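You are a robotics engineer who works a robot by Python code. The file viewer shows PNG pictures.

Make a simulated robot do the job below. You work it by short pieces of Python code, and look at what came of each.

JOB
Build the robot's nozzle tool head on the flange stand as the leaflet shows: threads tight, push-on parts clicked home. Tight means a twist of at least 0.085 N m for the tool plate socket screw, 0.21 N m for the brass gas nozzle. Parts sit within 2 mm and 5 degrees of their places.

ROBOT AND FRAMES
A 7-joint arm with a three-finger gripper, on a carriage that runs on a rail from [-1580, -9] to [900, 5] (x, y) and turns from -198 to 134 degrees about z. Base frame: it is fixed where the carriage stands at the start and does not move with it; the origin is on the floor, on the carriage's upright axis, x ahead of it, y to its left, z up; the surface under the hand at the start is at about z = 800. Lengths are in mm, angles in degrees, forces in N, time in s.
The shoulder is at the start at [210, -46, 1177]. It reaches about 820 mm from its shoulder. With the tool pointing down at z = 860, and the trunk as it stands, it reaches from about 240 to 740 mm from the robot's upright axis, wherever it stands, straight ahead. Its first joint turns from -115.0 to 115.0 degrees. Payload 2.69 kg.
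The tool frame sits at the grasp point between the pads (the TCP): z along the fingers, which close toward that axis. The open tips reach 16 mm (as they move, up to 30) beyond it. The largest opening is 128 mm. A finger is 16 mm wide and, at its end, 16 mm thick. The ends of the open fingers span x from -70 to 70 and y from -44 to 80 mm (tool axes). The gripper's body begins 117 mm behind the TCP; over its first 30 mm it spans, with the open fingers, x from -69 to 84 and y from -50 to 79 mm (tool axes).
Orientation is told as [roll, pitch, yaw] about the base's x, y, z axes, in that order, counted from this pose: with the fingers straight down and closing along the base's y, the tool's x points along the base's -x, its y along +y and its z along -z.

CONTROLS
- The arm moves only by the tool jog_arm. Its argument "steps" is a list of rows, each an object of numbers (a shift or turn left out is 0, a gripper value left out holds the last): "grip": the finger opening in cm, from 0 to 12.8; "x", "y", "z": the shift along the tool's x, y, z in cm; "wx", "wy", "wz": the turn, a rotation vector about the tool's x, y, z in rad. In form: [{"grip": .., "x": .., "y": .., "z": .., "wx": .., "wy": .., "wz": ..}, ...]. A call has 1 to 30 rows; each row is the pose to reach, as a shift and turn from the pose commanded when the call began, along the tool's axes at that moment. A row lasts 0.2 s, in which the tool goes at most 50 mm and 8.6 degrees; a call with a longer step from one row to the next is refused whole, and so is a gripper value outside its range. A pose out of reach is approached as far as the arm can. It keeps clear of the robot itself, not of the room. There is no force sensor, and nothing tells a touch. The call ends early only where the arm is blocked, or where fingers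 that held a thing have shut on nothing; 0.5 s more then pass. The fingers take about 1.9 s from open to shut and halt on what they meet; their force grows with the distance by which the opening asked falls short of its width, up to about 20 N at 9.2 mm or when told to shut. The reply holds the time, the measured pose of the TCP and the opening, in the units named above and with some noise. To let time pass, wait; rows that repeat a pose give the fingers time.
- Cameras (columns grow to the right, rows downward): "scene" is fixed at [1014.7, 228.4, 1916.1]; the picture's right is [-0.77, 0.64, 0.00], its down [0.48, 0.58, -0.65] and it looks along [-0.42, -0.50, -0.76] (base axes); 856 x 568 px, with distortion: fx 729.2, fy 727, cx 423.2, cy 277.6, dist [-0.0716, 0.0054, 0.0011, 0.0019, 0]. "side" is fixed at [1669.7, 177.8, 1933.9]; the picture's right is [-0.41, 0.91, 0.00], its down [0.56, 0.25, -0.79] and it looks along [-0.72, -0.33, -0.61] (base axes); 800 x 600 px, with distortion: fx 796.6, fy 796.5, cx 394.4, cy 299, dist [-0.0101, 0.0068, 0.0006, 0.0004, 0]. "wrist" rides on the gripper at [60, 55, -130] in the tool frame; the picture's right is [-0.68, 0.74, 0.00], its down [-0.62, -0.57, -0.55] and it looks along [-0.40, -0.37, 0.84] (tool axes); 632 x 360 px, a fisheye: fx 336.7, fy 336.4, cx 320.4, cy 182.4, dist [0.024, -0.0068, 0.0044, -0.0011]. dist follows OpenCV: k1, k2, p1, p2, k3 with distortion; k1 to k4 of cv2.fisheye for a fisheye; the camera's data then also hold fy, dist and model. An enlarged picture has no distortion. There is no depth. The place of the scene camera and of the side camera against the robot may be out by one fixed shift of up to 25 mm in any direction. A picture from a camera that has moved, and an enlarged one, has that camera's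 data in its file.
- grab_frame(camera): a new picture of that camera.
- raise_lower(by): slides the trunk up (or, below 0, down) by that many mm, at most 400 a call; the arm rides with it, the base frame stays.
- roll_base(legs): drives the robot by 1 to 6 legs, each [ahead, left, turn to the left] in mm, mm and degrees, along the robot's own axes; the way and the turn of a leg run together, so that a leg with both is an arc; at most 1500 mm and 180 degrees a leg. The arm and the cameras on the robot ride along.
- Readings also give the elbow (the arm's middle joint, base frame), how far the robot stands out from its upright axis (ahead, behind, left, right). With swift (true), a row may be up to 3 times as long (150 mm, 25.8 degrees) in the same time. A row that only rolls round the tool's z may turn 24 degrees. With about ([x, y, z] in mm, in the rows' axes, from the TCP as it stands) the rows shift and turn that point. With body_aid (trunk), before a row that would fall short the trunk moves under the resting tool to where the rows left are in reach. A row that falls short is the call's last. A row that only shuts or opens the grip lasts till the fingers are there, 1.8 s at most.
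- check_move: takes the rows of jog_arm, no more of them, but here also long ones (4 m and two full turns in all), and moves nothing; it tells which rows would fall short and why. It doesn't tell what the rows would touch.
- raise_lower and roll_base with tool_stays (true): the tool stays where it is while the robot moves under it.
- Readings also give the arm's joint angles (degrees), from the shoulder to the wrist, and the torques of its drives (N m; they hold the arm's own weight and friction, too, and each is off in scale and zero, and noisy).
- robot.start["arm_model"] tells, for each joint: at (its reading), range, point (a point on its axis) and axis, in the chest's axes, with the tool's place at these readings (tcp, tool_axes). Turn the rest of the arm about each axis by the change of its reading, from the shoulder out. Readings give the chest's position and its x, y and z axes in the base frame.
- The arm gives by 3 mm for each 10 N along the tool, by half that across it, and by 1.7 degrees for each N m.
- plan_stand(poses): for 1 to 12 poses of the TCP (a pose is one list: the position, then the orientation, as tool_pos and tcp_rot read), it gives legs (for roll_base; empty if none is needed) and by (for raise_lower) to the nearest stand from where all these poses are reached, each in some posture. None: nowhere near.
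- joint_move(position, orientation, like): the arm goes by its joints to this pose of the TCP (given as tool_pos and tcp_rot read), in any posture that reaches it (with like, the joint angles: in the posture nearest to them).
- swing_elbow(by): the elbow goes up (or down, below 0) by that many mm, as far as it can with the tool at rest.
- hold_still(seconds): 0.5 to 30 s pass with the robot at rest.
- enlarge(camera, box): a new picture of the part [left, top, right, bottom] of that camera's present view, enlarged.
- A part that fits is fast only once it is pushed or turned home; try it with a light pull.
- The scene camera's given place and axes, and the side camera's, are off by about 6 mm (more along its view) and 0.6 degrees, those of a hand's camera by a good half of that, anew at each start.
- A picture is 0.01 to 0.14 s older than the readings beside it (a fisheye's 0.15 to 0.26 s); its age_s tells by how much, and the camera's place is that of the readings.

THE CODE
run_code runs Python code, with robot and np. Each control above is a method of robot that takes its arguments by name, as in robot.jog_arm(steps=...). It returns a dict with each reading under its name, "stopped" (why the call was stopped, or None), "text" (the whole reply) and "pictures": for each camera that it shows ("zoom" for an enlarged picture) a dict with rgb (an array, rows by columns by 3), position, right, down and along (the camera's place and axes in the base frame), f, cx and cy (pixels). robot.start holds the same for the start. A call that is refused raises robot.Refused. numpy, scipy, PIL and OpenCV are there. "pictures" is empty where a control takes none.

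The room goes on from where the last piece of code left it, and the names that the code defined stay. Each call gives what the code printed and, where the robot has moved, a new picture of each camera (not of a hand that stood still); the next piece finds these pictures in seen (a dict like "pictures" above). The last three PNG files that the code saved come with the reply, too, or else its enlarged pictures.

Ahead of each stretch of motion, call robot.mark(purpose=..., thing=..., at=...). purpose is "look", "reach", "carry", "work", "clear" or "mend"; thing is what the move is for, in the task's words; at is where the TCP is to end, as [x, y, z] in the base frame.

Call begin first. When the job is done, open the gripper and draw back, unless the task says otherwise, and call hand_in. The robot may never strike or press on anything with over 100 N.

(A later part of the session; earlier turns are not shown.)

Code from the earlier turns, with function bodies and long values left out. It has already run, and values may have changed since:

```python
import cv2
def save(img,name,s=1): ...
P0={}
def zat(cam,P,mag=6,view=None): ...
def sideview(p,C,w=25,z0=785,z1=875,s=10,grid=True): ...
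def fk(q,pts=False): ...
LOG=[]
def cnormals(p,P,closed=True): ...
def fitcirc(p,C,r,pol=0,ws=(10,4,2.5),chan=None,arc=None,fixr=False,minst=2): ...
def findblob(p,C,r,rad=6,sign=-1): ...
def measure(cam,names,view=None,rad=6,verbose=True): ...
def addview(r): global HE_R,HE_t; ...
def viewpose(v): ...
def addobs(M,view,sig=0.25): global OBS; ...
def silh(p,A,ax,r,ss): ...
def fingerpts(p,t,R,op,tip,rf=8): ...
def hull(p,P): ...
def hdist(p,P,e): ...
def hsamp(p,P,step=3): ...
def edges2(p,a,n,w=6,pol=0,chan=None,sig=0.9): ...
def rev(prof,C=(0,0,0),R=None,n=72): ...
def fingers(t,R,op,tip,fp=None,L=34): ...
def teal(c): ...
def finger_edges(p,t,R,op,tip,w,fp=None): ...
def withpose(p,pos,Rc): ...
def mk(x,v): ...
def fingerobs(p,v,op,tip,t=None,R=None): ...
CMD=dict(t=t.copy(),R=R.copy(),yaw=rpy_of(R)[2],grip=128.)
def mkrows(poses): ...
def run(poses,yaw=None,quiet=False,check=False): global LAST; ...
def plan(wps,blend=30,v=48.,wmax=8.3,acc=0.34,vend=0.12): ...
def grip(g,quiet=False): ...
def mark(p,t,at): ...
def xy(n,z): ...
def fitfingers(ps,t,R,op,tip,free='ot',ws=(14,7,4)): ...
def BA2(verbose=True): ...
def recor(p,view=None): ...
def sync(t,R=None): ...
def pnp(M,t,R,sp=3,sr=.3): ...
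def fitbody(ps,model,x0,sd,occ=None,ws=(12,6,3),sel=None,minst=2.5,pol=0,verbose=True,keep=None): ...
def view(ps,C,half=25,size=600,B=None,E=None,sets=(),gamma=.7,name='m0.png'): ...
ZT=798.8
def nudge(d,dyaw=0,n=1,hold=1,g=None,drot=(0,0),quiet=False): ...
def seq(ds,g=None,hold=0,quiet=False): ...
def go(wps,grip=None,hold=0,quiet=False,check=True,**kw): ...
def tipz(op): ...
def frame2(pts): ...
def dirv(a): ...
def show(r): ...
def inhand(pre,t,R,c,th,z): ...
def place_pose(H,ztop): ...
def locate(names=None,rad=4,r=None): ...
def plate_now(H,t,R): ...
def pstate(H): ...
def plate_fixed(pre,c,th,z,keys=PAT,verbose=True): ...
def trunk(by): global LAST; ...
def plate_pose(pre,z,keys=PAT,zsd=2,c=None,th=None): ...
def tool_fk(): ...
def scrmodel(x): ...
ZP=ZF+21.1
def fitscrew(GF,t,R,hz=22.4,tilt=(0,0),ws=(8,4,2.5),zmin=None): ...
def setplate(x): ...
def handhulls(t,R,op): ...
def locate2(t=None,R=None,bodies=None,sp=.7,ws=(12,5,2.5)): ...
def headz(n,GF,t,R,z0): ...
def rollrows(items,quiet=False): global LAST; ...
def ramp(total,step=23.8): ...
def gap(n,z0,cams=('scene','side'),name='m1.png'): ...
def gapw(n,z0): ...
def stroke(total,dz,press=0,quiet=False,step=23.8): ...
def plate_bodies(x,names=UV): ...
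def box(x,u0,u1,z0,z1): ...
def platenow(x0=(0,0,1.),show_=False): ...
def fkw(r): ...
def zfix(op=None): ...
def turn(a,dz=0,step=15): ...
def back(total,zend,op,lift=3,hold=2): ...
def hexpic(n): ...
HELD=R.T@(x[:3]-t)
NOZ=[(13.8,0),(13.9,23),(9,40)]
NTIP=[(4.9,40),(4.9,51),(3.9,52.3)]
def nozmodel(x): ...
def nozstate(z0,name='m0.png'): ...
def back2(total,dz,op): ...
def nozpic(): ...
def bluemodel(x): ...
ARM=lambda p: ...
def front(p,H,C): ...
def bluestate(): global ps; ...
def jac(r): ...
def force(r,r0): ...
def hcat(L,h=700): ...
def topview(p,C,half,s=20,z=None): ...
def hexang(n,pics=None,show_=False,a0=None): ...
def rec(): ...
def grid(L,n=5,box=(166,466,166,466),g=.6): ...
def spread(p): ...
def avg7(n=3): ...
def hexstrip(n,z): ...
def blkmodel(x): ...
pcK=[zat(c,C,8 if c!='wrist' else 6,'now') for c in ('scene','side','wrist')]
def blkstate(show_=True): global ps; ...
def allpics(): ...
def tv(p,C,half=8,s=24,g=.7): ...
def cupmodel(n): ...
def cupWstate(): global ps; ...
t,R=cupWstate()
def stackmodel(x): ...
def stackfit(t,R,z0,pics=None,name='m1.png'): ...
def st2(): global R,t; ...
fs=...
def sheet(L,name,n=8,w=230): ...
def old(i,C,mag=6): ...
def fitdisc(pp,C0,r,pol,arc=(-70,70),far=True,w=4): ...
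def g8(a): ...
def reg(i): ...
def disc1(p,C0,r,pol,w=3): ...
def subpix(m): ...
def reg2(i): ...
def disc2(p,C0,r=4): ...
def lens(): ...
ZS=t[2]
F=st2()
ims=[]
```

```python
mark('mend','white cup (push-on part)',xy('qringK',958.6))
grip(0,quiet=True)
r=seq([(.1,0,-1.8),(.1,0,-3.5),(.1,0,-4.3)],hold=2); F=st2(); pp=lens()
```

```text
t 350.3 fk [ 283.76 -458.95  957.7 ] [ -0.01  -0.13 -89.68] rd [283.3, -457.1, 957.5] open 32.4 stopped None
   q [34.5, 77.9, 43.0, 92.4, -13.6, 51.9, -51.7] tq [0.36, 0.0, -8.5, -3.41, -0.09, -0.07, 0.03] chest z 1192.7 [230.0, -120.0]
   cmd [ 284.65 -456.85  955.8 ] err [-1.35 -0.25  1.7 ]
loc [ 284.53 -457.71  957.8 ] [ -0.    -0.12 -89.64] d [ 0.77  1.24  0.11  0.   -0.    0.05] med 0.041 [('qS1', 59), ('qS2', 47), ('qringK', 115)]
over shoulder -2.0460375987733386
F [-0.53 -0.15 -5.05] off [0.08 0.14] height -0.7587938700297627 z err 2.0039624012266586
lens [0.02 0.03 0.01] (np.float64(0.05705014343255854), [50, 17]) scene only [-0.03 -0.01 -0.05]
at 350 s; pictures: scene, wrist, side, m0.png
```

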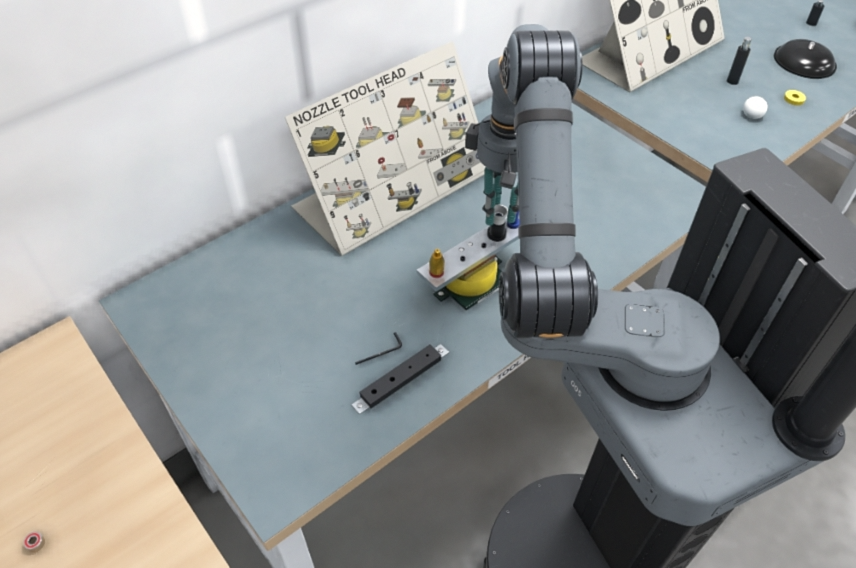

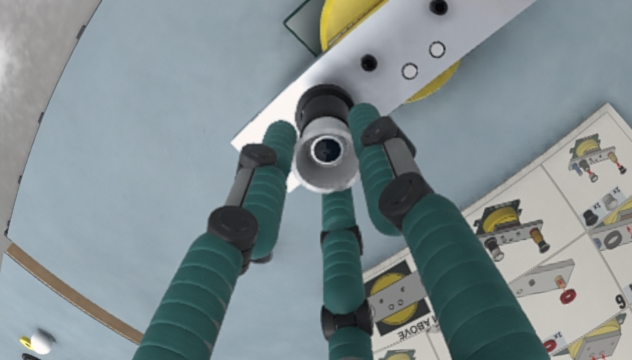

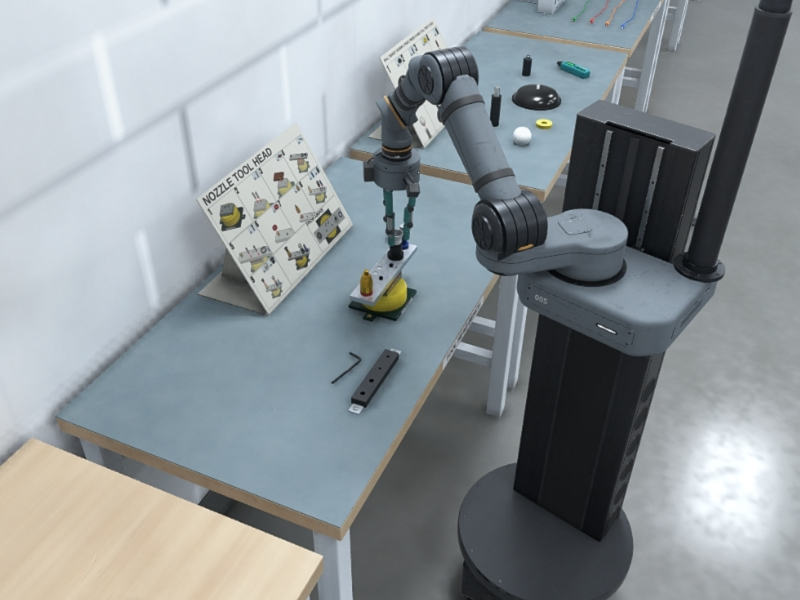

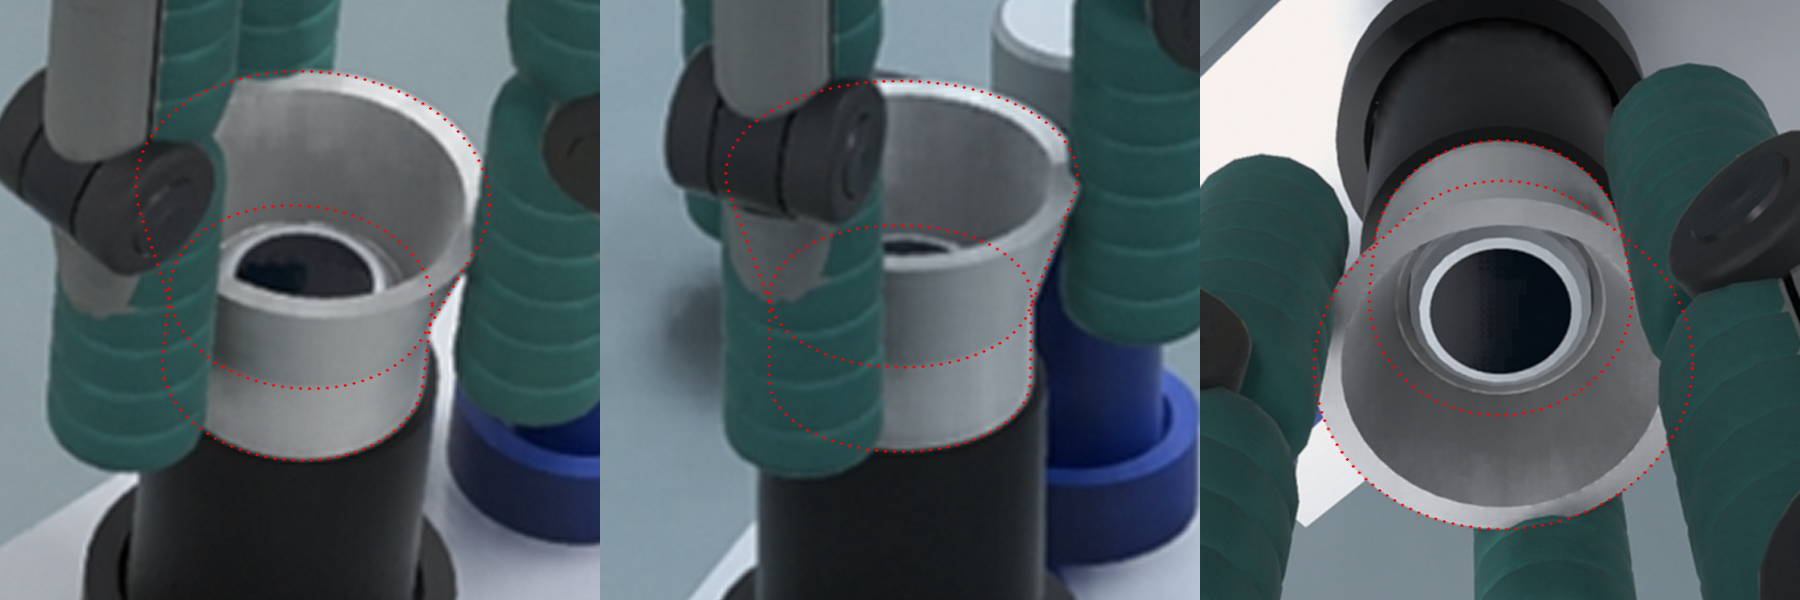

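```python
mark('clear','white cup (push-on part)',xy('qringK',990))
ppH=pp
r=grip(46); F=st2(); pp=lens()
CR=xy('qringK',ZP+64.6)
print('rim pressed',fitdisc(ppH[:1],CR,15,1,arc=(-60,20))[0],'released',fitdisc(pp[:1],CR,15,1,arc=(-60,20))[0])
```

```text
t 351.1 fk [ 284.57 -458.32  954.19] [  0.08  -0.06 -89.78] rd [284.8, -458.9, 954.1] open 45.6 stopped None
   q [34.3, 78.1, 43.4, 92.5, -13.4, 51.4, -51.5] tq [-0.28, 0.46, -10.59, -4.02, 0.14, -0.01, 0.02] chest z 1192.6 [230.0, -120.0]
   cmd [ 284.65 -456.85  955.8 ] err [ 0.15 -2.05 -1.7 ]
loc [ 285.27 -458.42  954.58] [  0.09  -0.06 -89.65] d [ 0.7  -0.1   0.39 -0.   -0.01  0.13] med 0.042 [('qS1', 60), ('qS2', 51), ('qringK', 150)]
over shoulder -5.267795368928134
F [ 0.13 -0.31 -0.09] off [ 0.82 -0.57] height -3.980551640184558 z err -1.2177953689281367
lens [-6.84 -6.27 -8.86] (np.float64(0.09987925685831245), [50, 21]) scene only [-0.02 -0.01 -0.04]
rim pressed [-0.11  0.1  -0.11] released [-0.08  0.09 -0.06]
at 351 s; pictures: scene, wrist, side, m0.png
```

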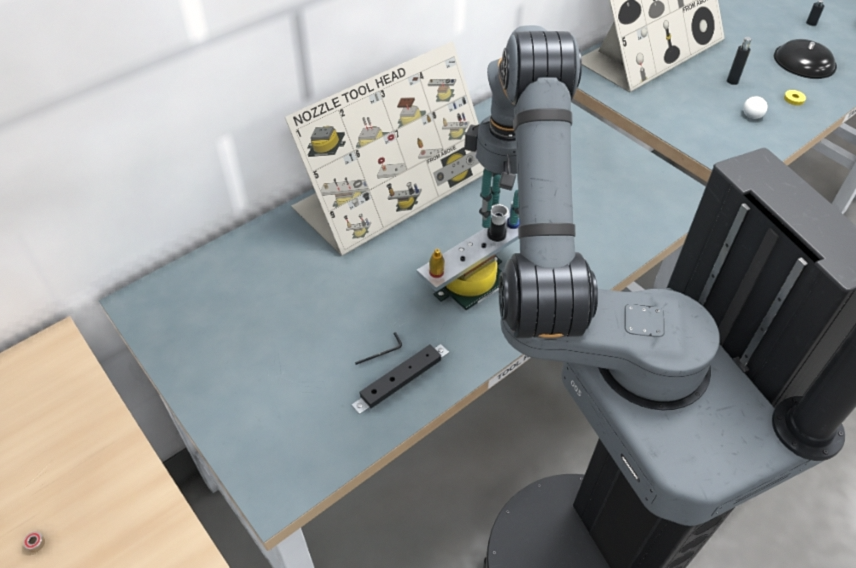

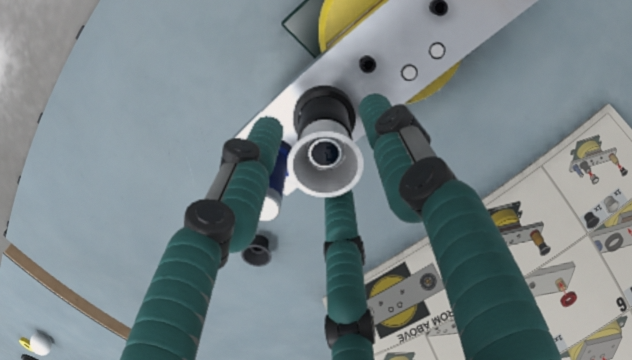

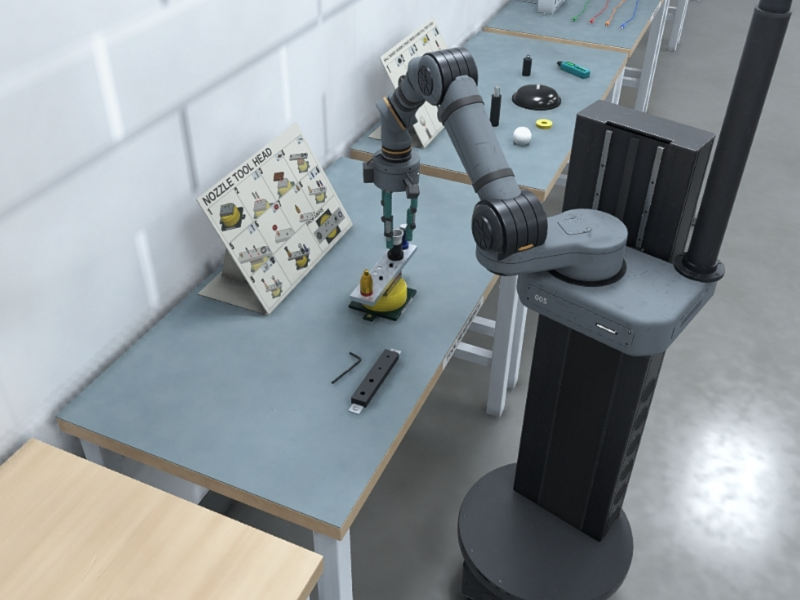

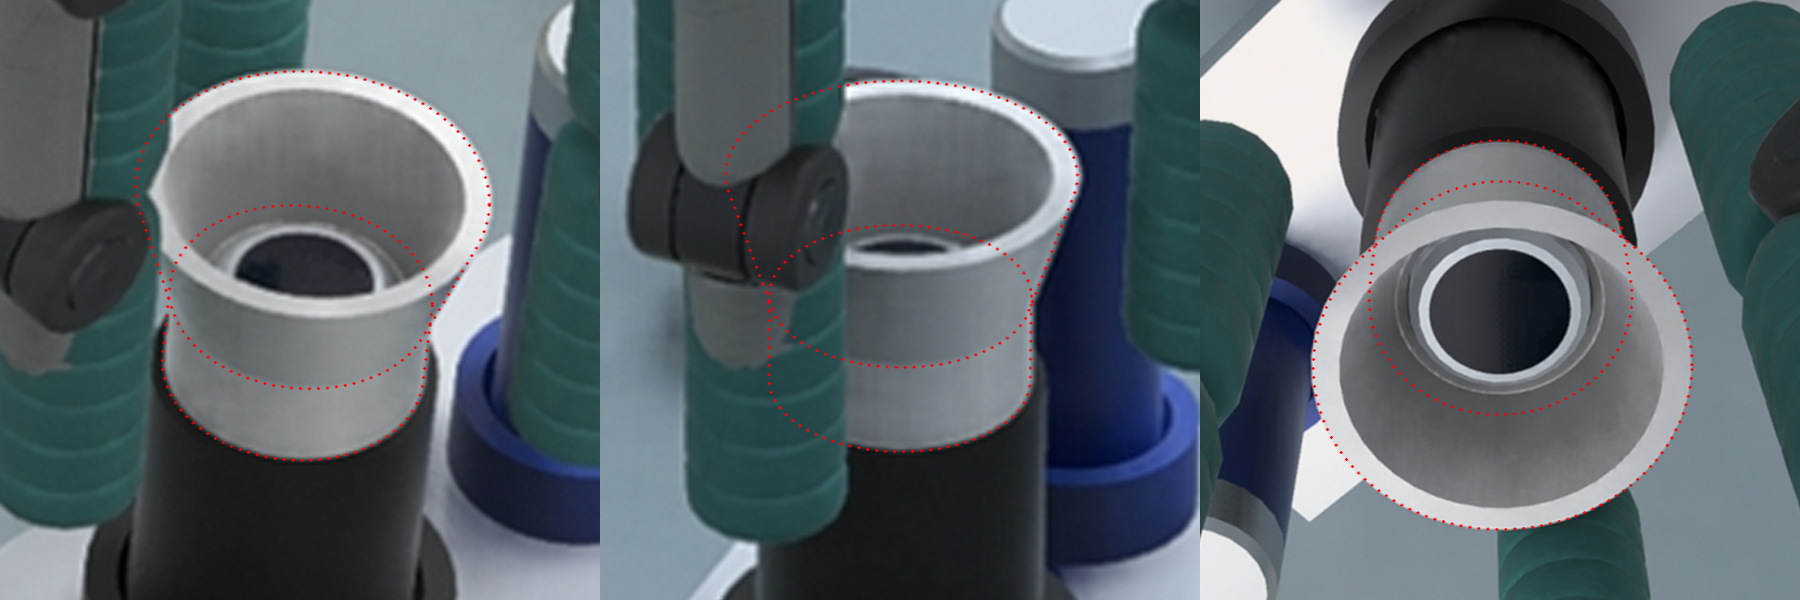

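```python
xk=fitbody(pcK[:2],cupmodel('cupK'),[*P0['cupK'][:2],ZT,0,0],[2,2,.05,.01,.01],ws=(6,4,3))
tgt=xy('cupK',838.3)-[-.5,-.6,-1.1]
mark('reach','black cup (push-on part)',xy('cupK',838.3))
r=go([(xy(CMD['t'],1000),None,None),([190,-510,985],-100,50),(xy(tgt,895),-105,None),(tgt,-105,None)],blend=[16,35,25],hold=3)
t,R=zfix(); op=LAST['opening']; print(t[:2]-P0['cupK'][:2]); HK=t[2]-ZT
C=xy('cupK',ZT+14); ps=[zat(c,C,6 if c!='wrist' else 4,'now') for c in ('scene','side','wrist')]
view(ps,C,half=40,B=cupmodel('cupK')([*P0['cupK'][:2],ZT,0,0])); pp=lens(); print(fitdisc(pp[:1],CR,15,1,arc=(-60,20))[0])
C=xy('qstud',ZP+45); pn=[zat(c,C,9,'now') for c in ('scene','side')]; view(pn,C,half=25,B=[rev(NOZ,xy('qstud',ZP+7)),rev(NTIP,xy('qstud',ZP+7))],name='m1.png')
```

```text
fit [ 105.84 -545.73  799.29    0.      0.  ] d [0.29 0.36 0.49 0.   0.  ] med 0.036 [('scene', 100), ('scene', 170), ('side', 78), ('side', 139)]
t 353.8 fk [ 105.36 -545.89  839.79] [  -0.15    0.05 -105.04] rd [105.4, -545.3, 840.1] open 49.7 stopped None
   q [73.4, 42.7, 77.3, 46.9, -18.0, 65.4, -44.0] tq [-0.22, 0.17, -12.94, -4.47, 0.02, 0.01, 0.02] chest z 1192.6 [230.0, -140.0]
   cmd [ 106.05 -545.49  839.4 ] err [-0.65  0.19  0.7 ]
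fingers [ 105.63 -546.31  839.57] fk diff [ 0.26 -0.42 -0.22] err [-0.42 -0.81  0.17] tips over plate (shut) -68.18 131
[ 0.08 -0.21]
lens [-6.87 -6.26 -8.86] (np.float64(0.10780581669629763), [50, 23]) scene only [-0.08 -0.04 -0.08]
[-0.08  0.13 -0.02]
at 354 s; pictures: scene, wrist, side, m0.png, m1.png
```

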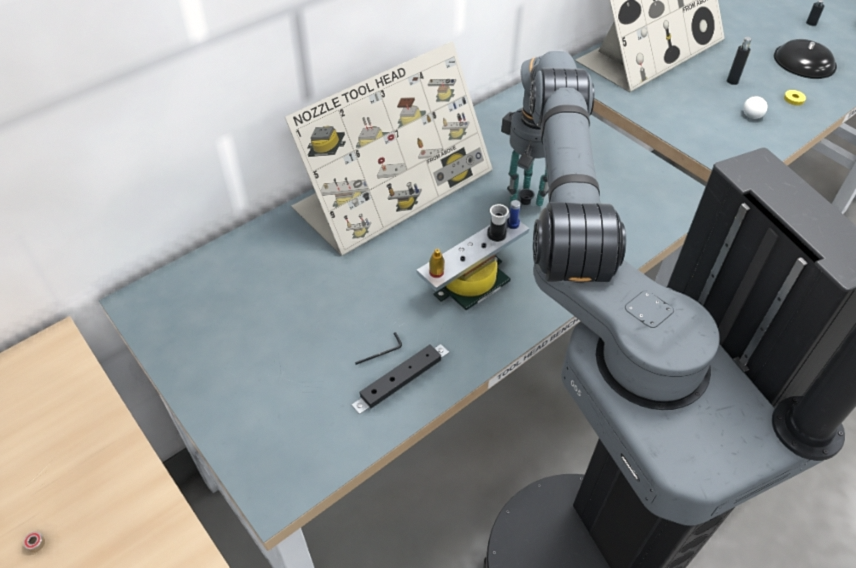

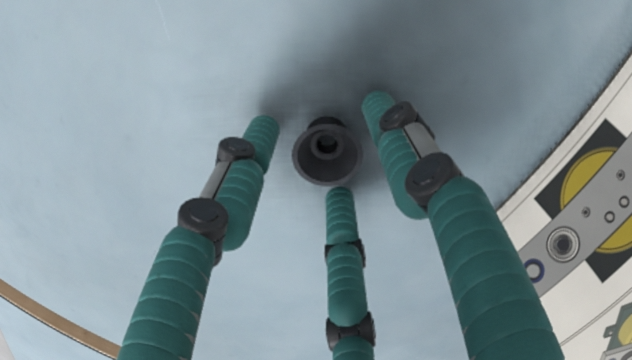

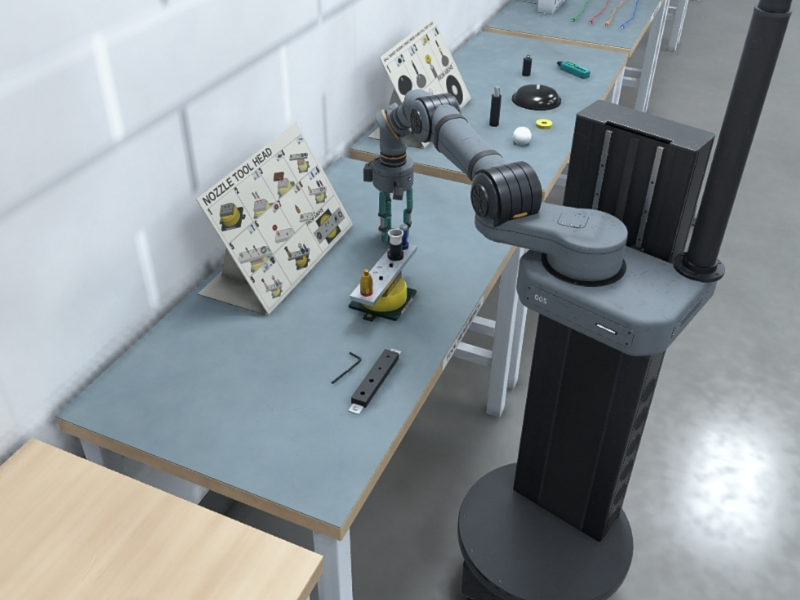

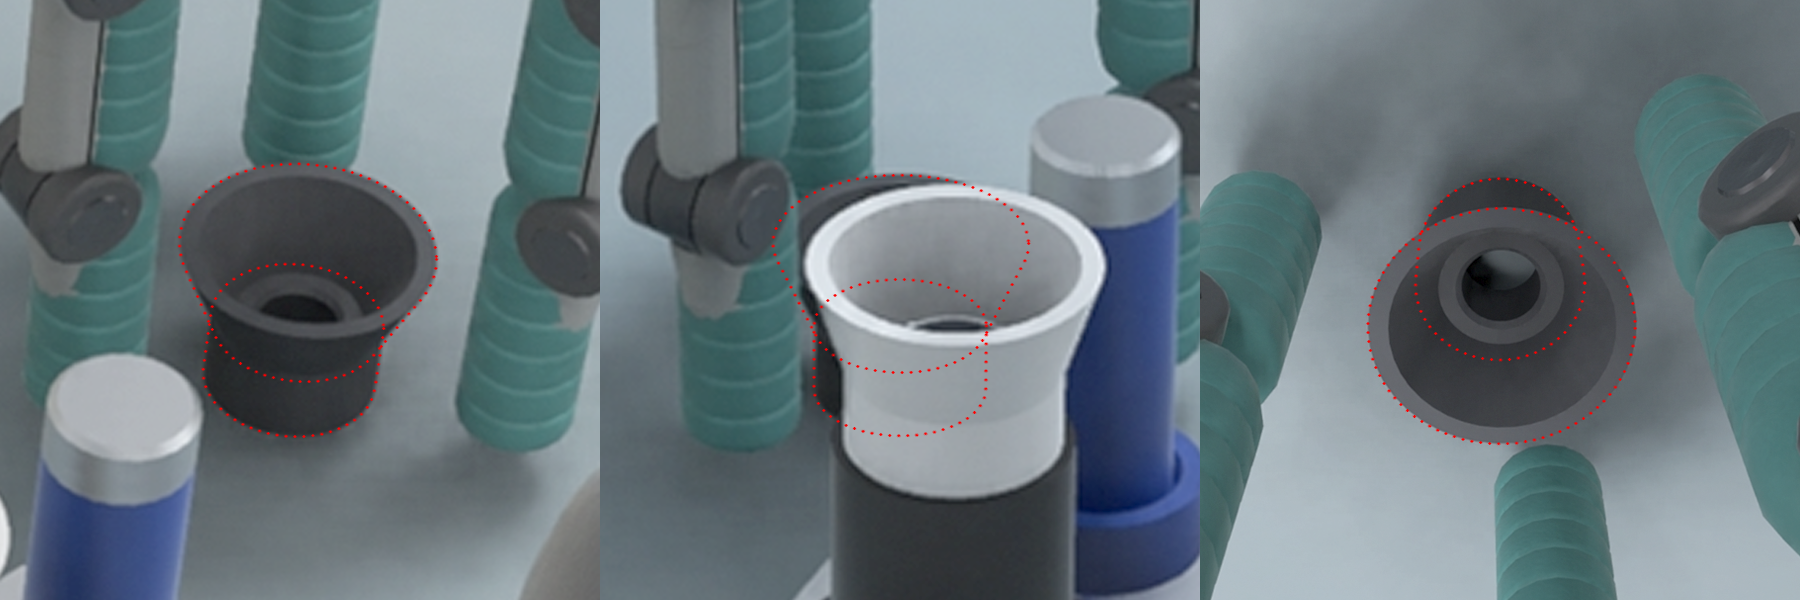

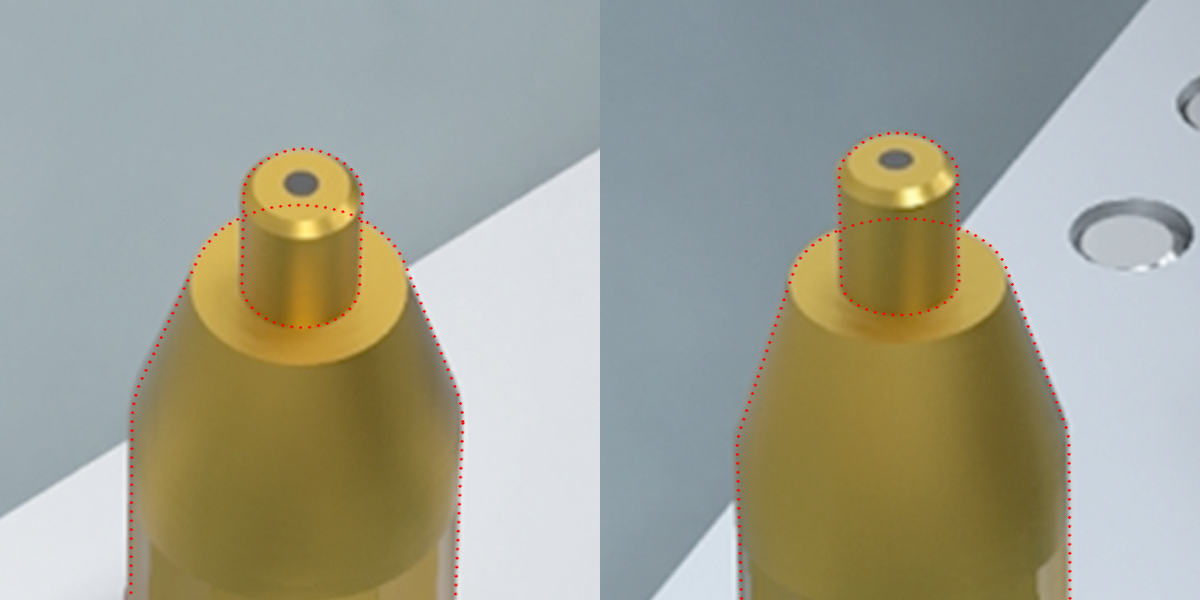

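```python
grip(0)
tgt=xy('qstud',939.6+3.3+HK)-[-.7,-.5,-.6]
mark('carry','black cup (push-on part)',xy('qstud',ZP+47+HK))
r=go([(xy(CMD['t'],895),None,None),([290,-545,1003],None,None),(xy(tgt,1003),None,None),(tgt,None,None)],blend=[30,60,15],hold=3)
t,R=zfix(); op=LAST['opening']; rfree=dict(LOG[-1])
NZ=[rev(NOZ,xy('qstud',ZP+7)),rev(NTIP,xy('qstud',ZP+7))]
def cupKstate():
    global ps,t,R
    t,R=zfix(); op=LAST['opening']
    C=xy('qstud',938); ps=[zat(c,C,8 if c!='wrist' else 5,'now') for c in ('scene','side','wrist')]
    x=fitbody(ps[:2],cupmodel('cupK'),[t[0],t[1],t[2]-HK,0,0],[.4,.4,.4,.02,.02],occ=lambda p:front(p,handhulls(t,R,op),t),ws=(6,4,3))
    print('off',x[:2]-P0['qstud'][:2],'tool off',t[:2]-P0['qstud'][:2],'over shoulder',x[2]-ZP-47,t[2]-HK-ZP-47)
    W=np.array([.25,.22,.22,.2,.07,.06,.035]); print('F',np.linalg.lstsq(jac(LAST)[:3].T/W[:,None],(np.array(LAST['joint torques'])-rfree['joint torques'])/W,rcond=None)[0])
    view(ps,C,half=30,B=fitbody.B+NZ[1:],gamma=.6)
cupKstate()
```

```text
t 354.8 fk [ 105.36 -545.89  839.83] [  -0.15    0.05 -105.04] rd [105.4, -545.3, 840.2] open 32.6 stopped None
   q [73.4, 42.7, 77.3, 46.9, -18.0, 65.4, -44.0] tq [0.05, 0.05, -12.62, -4.52, -0.01, 0.05, 0.03] chest z 1192.6 [230.0, -140.0]
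   cmd [ 106.05 -545.49  839.4 ] err [-0.65  0.19  0.8 ]
t 358.1 fk [ 439.74 -455.36  981.93] [   0.02    0.11 -104.96] rd [440.0, -456.5, 982.8] open 32.6 stopped None
   q [13.8, 80.6, 36.8, 98.7, -13.7, 52.0, -18.4] tq [0.18, -0.02, -9.57, -4.24, -0.03, 0.14, 0.01] chest z 1194.0 [190.0, -160.0]
   cmd [ 438.16 -456.45  984.27] err [ 1.84 -0.05 -1.47]
fingers [ 440.14 -455.61  982.  ] fk diff [ 0.4  -0.25  0.07] err [ 1.98  0.84 -2.27] tips over plate (shut) 74.25 197
fingers [ 440.13 -455.62  982.  ] fk diff [ 0.4  -0.25  0.07] err [ 1.98  0.84 -2.27] tips over plate (shut) 74.25 197
fit [ 440.31 -455.64  942.01    0.      0.  ] d [ 0.18 -0.02  0.78  0.    0.  ] med 0.037 [('scene', 120), ('scene', 89), ('side', 78), ('side', 76)]
off [2.85 1.31] tool off [2.68 1.34] over shoulder 14.761047171592281 13.982179437700779
F [0. 0. 0.]
at 358 s; pictures: scene, wrist, side, m0.png
```

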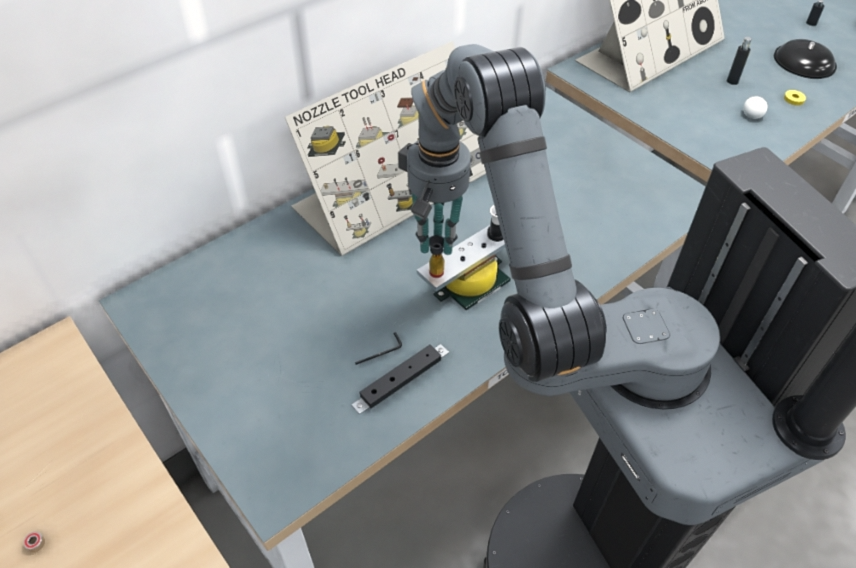

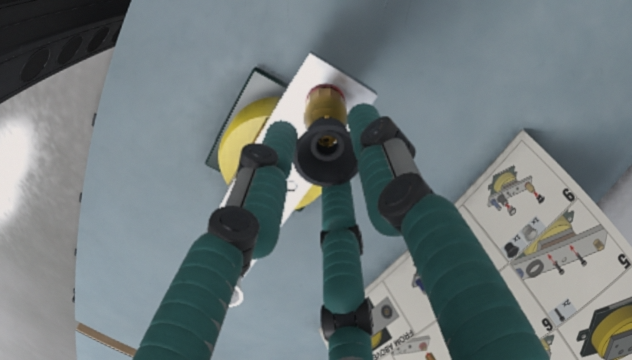

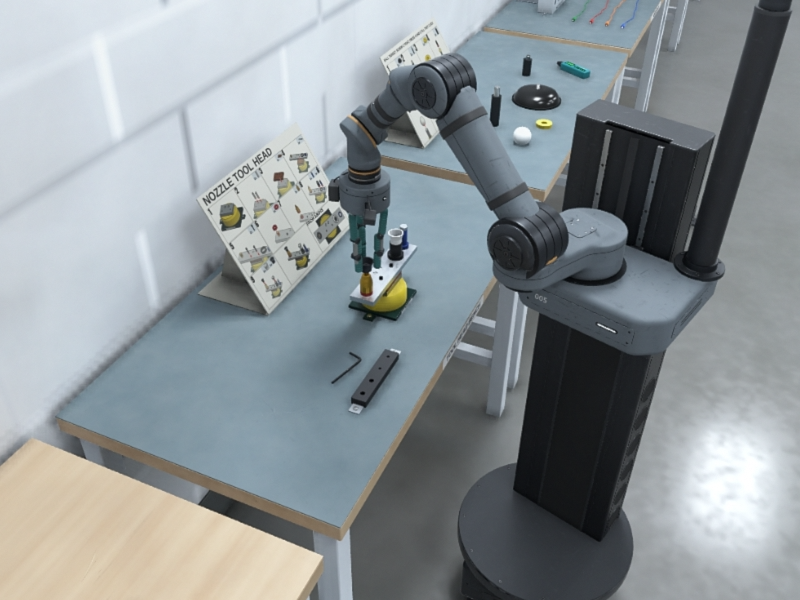

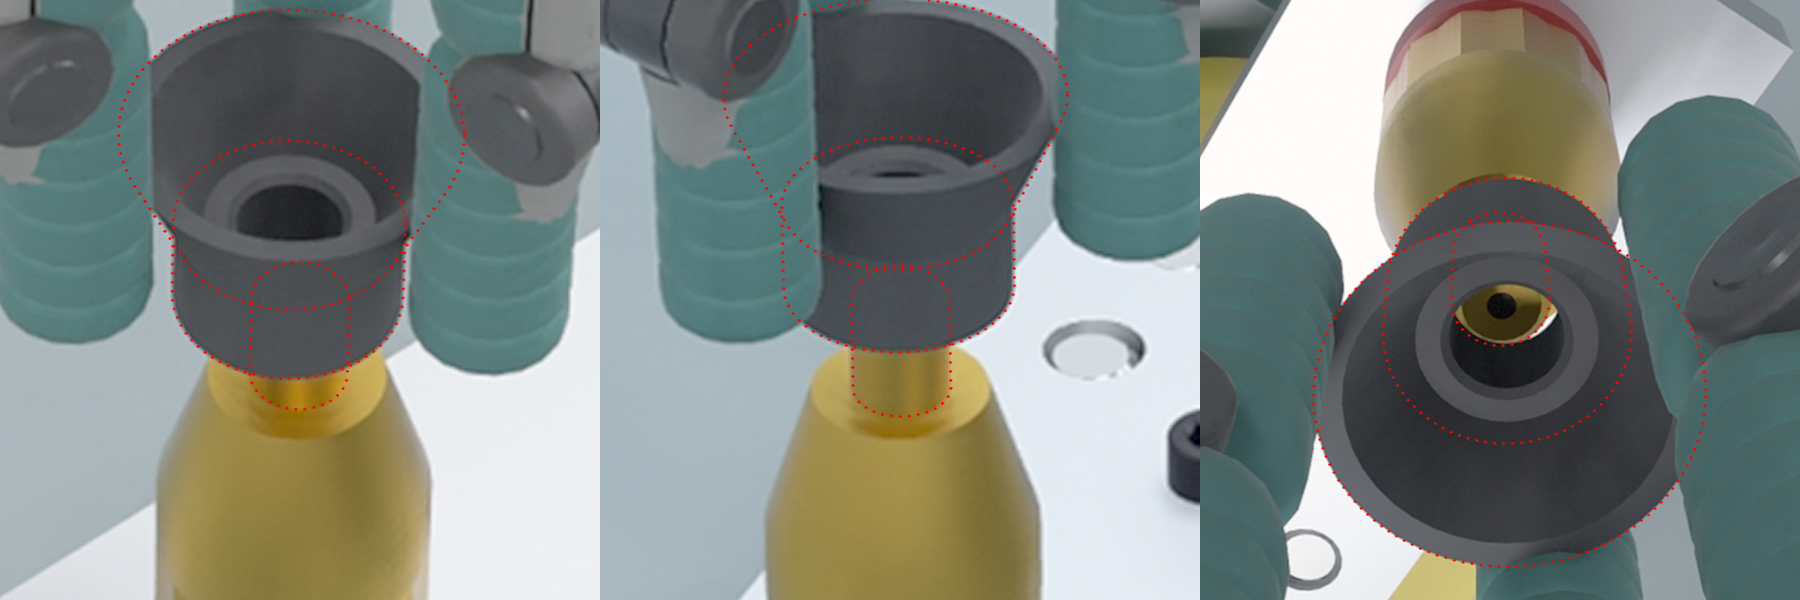

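```python
r=seq([(-2.0,-1.1,-.6)],hold=2); cupKstate()
```

```text
t 358.8 fk [ 436.53 -457.14  981.64] [  -0.02    0.08 -104.99] rd [437.4, -457.3, 982.1] open 32.6 stopped None
   q [14.3, 80.4, 37.0, 98.3, -13.8, 52.2, -18.7] tq [-0.32, 0.3, -9.71, -3.96, -0.02, -0.01, 0.05] chest z 1194.0 [190.0, -160.0]
   cmd [ 436.16 -457.55  983.67] err [ 1.24  0.25 -1.57]
fingers [ 437.24 -457.37  981.9 ] fk diff [ 0.71 -0.24  0.26] err [ 1.08  0.18 -1.77] tips over plate (shut) 74.15 200
fit [ 437.39 -457.34  941.84    0.      0.  ] d [0.15 0.04 0.72 0.   0.  ] med 0.039 [('scene', 120), ('scene', 89), ('side', 79), ('side', 75)]
off [-0.07 -0.39] tool off [-0.22 -0.42] over shoulder 14.594634598921175 13.879394825646045
F [-0.09 -0.36 -0.39]
at 359 s; pictures: scene, wrist, side, m0.png
```

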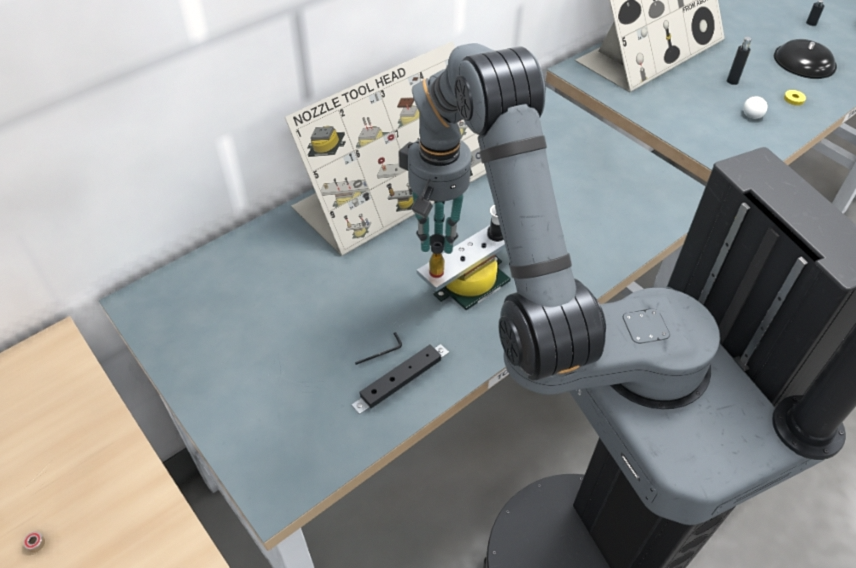

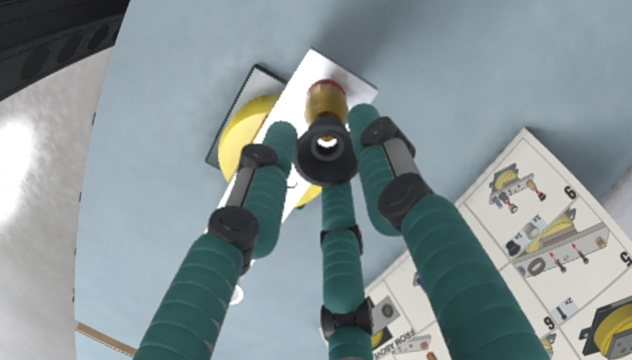

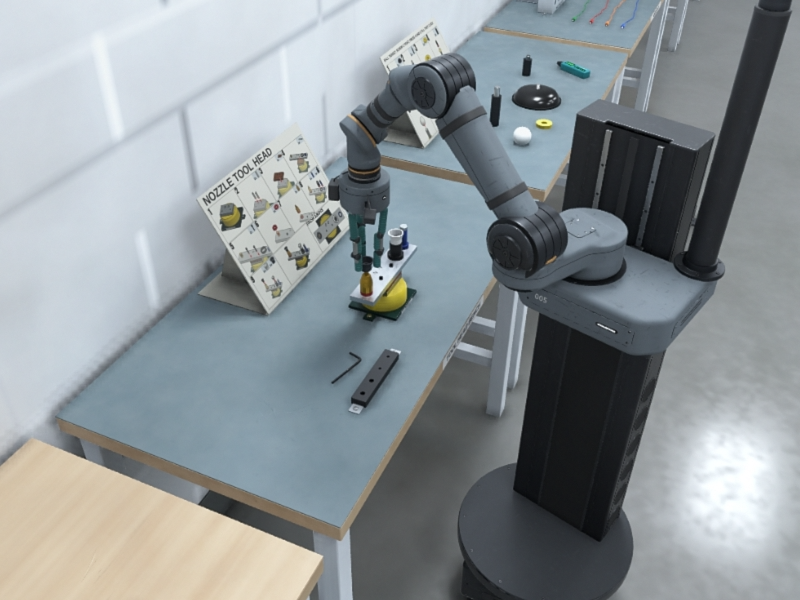

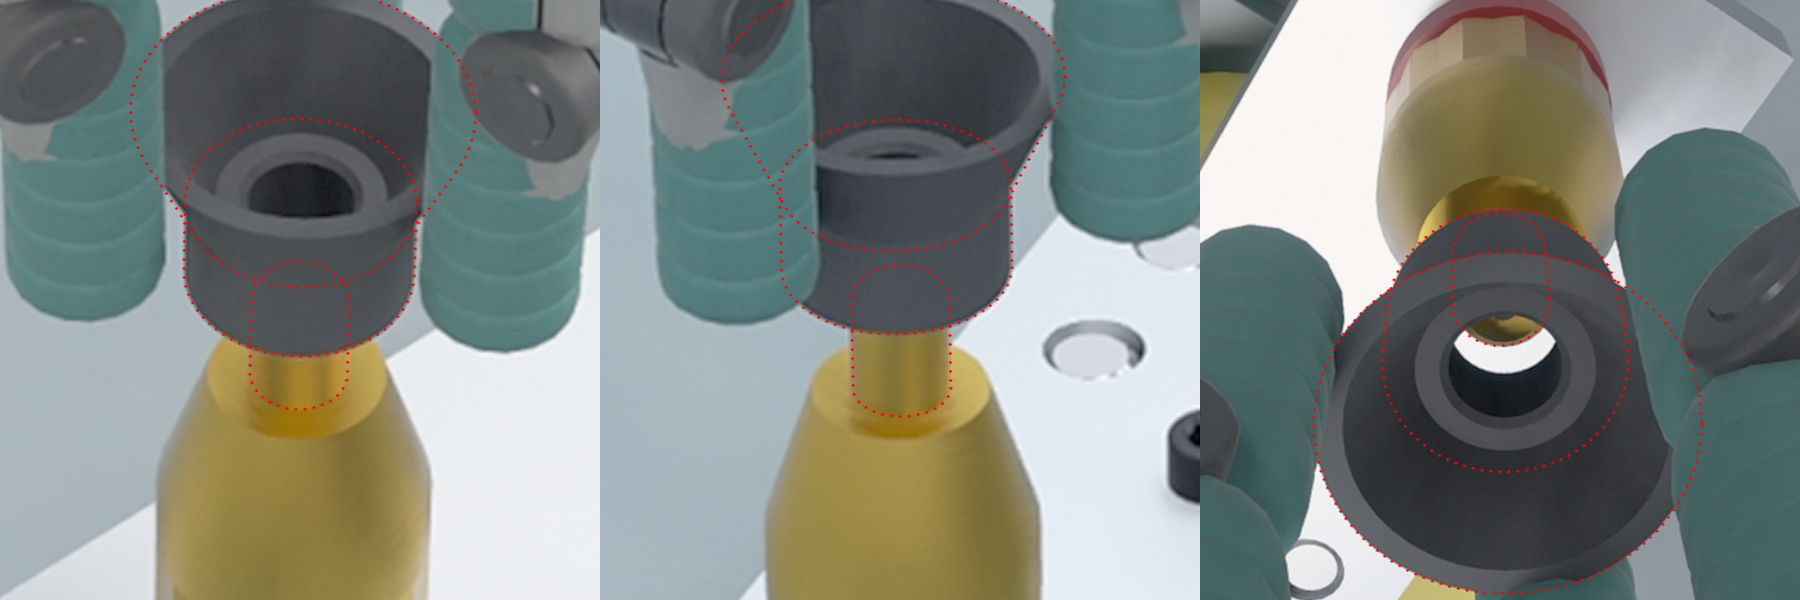

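```python
mark('work','black cup (push-on part)',xy('qstud',967.3))
r=seq([(.5,.4,-z) for z in (1.5,3.5,6.5,9.5,12.5,15,17.3,18.8)],hold=2); cupKstate()
```

```text
t 360.9 fk [ 436.57 -457.64  967.54] [  -0.02   -0.02 -104.87] rd [436.8, -457.0, 967.5] open 32.6 stopped None
   q [13.8, 80.9, 39.0, 98.6, -13.0, 49.4, -18.0] tq [0.39, 0.49, -7.28, -2.43, -0.02, -0.19, 0.01] chest z 1194.5 [190.0, -160.0]
   cmd [ 436.66 -457.15  964.87] err [0.14 0.15 2.63]
fingers [ 437.4 -457.2  967.5] fk diff [ 0.83  0.44 -0.04] err [ 0.74 -0.04  2.63] tips over plate (shut) 59.75 193
fit [ 437.66 -457.01  927.69    0.     -0.  ] d [ 0.27  0.19  0.96  0.   -0.  ] med 0.043 [('scene', 118), ('scene', 87), ('side', 78), ('side', 75)]
off [ 0.2  -0.06] tool off [-0.06 -0.24] over shoulder 0.442565231767162 -0.5187476360102892
F [-0.71 -0.66 -7.52]
at 361 s; pictures: scene, wrist, side, m0.png
```

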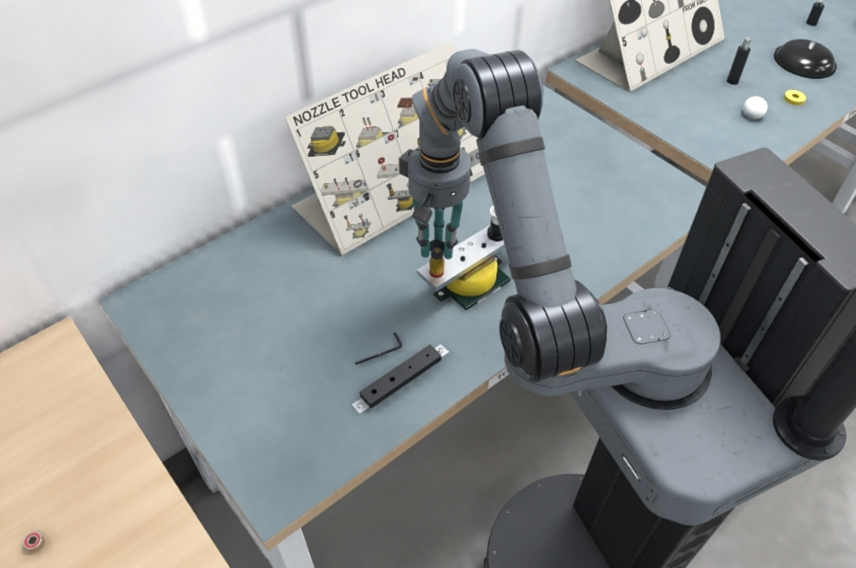

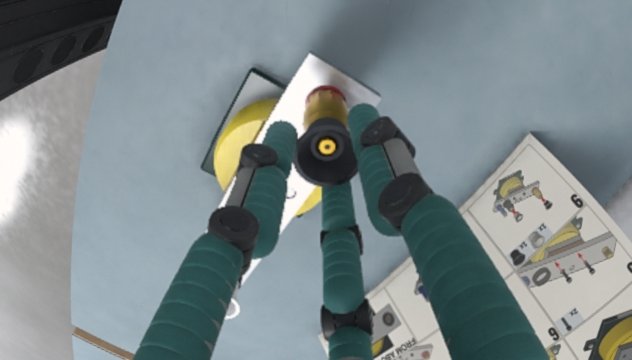

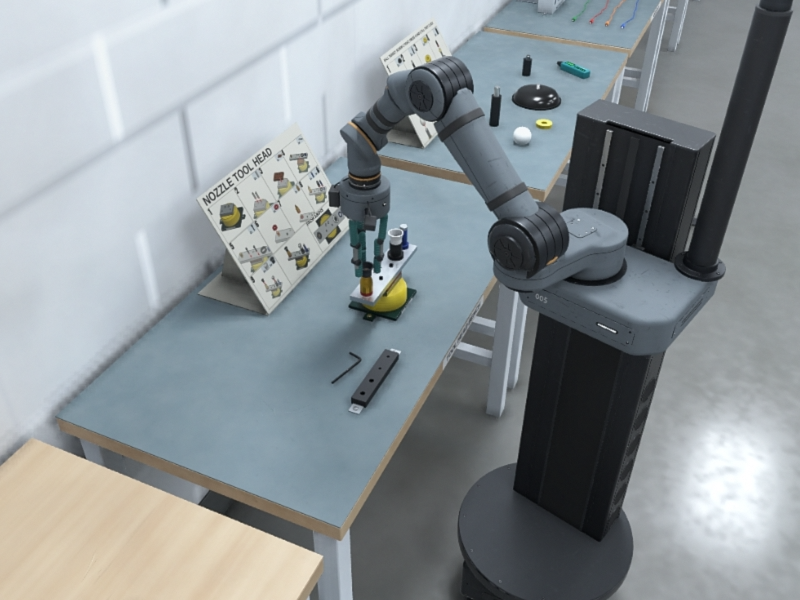

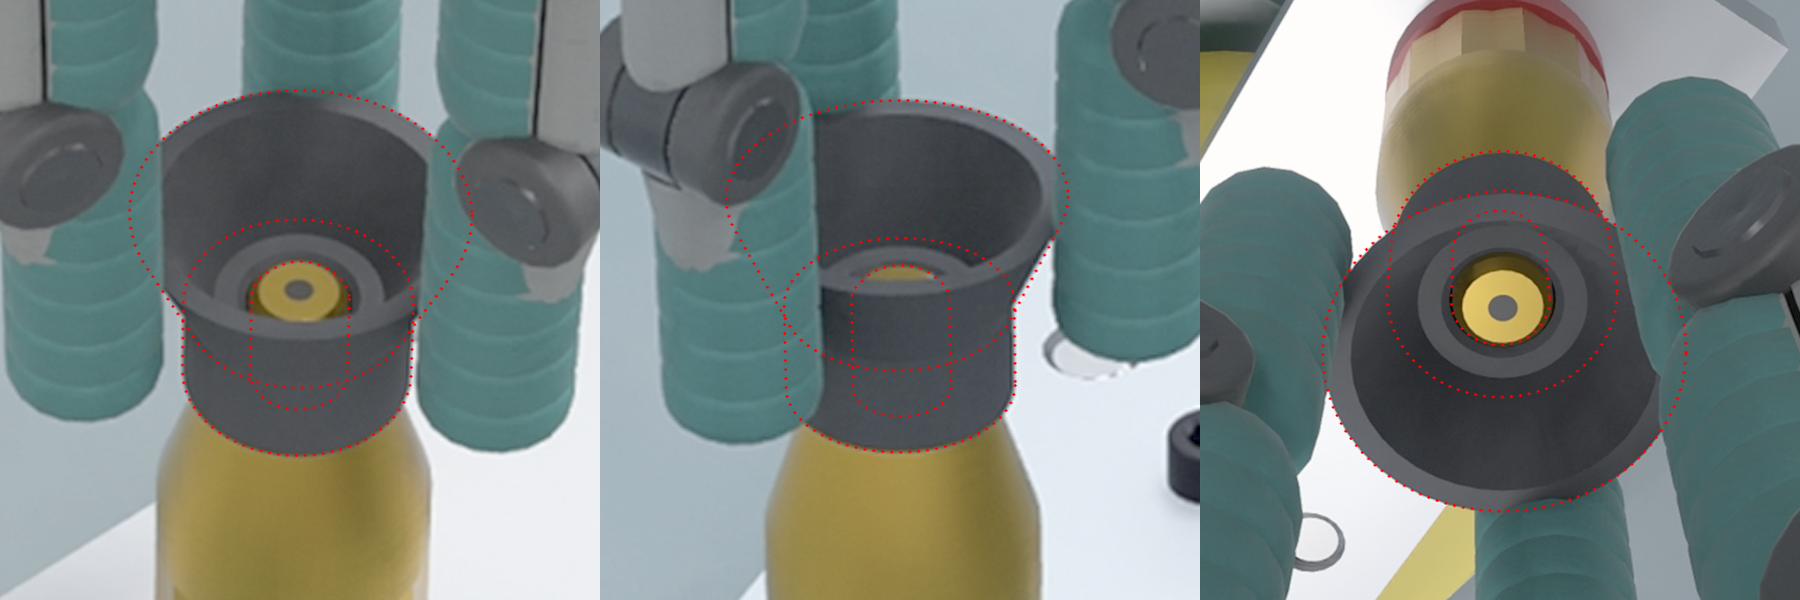

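```python
zK=t[2]
r=seq([(.15,.1,z) for z in (2.2,3.8,4.7)],hold=3); cupKstate(); print('rise',t[2]-zK)
```

```text
t 362.2 fk [ 436.73 -457.19  968.01] [  -0.04   -0.06 -104.87] rd [436.8, -457.1, 967.5] open 32.6 stopped None
   q [13.7, 81.0, 38.8, 98.7, -13.0, 49.4, -18.0] tq [0.07, -0.2, -10.75, -4.82, 0.02, 0.13, 0.06] chest z 1194.7 [190.0, -160.0]
   cmd [ 436.81 -457.05  969.57] err [-0.01 -0.05 -2.07]
fingers [ 437.52 -457.13  967.66] fk diff [ 0.79  0.06 -0.35] err [ 0.71 -0.08 -1.9 ] tips over plate (shut) 59.91 195
fit [ 437.66 -457.02  927.71    0.     -0.  ] d [ 0.15  0.11  0.81  0.   -0.  ] med 0.043 [('scene', 118), ('scene', 88), ('side', 78), ('side', 74)]
off [ 0.2  -0.07] tool off [ 0.06 -0.18] over shoulder 0.4606903835893945 -0.3526693009066548
F [ 0.26 -0.21  2.94]
rise 0.16607833510363434
at 362 s; pictures: scene, wrist, side, m0.png
```

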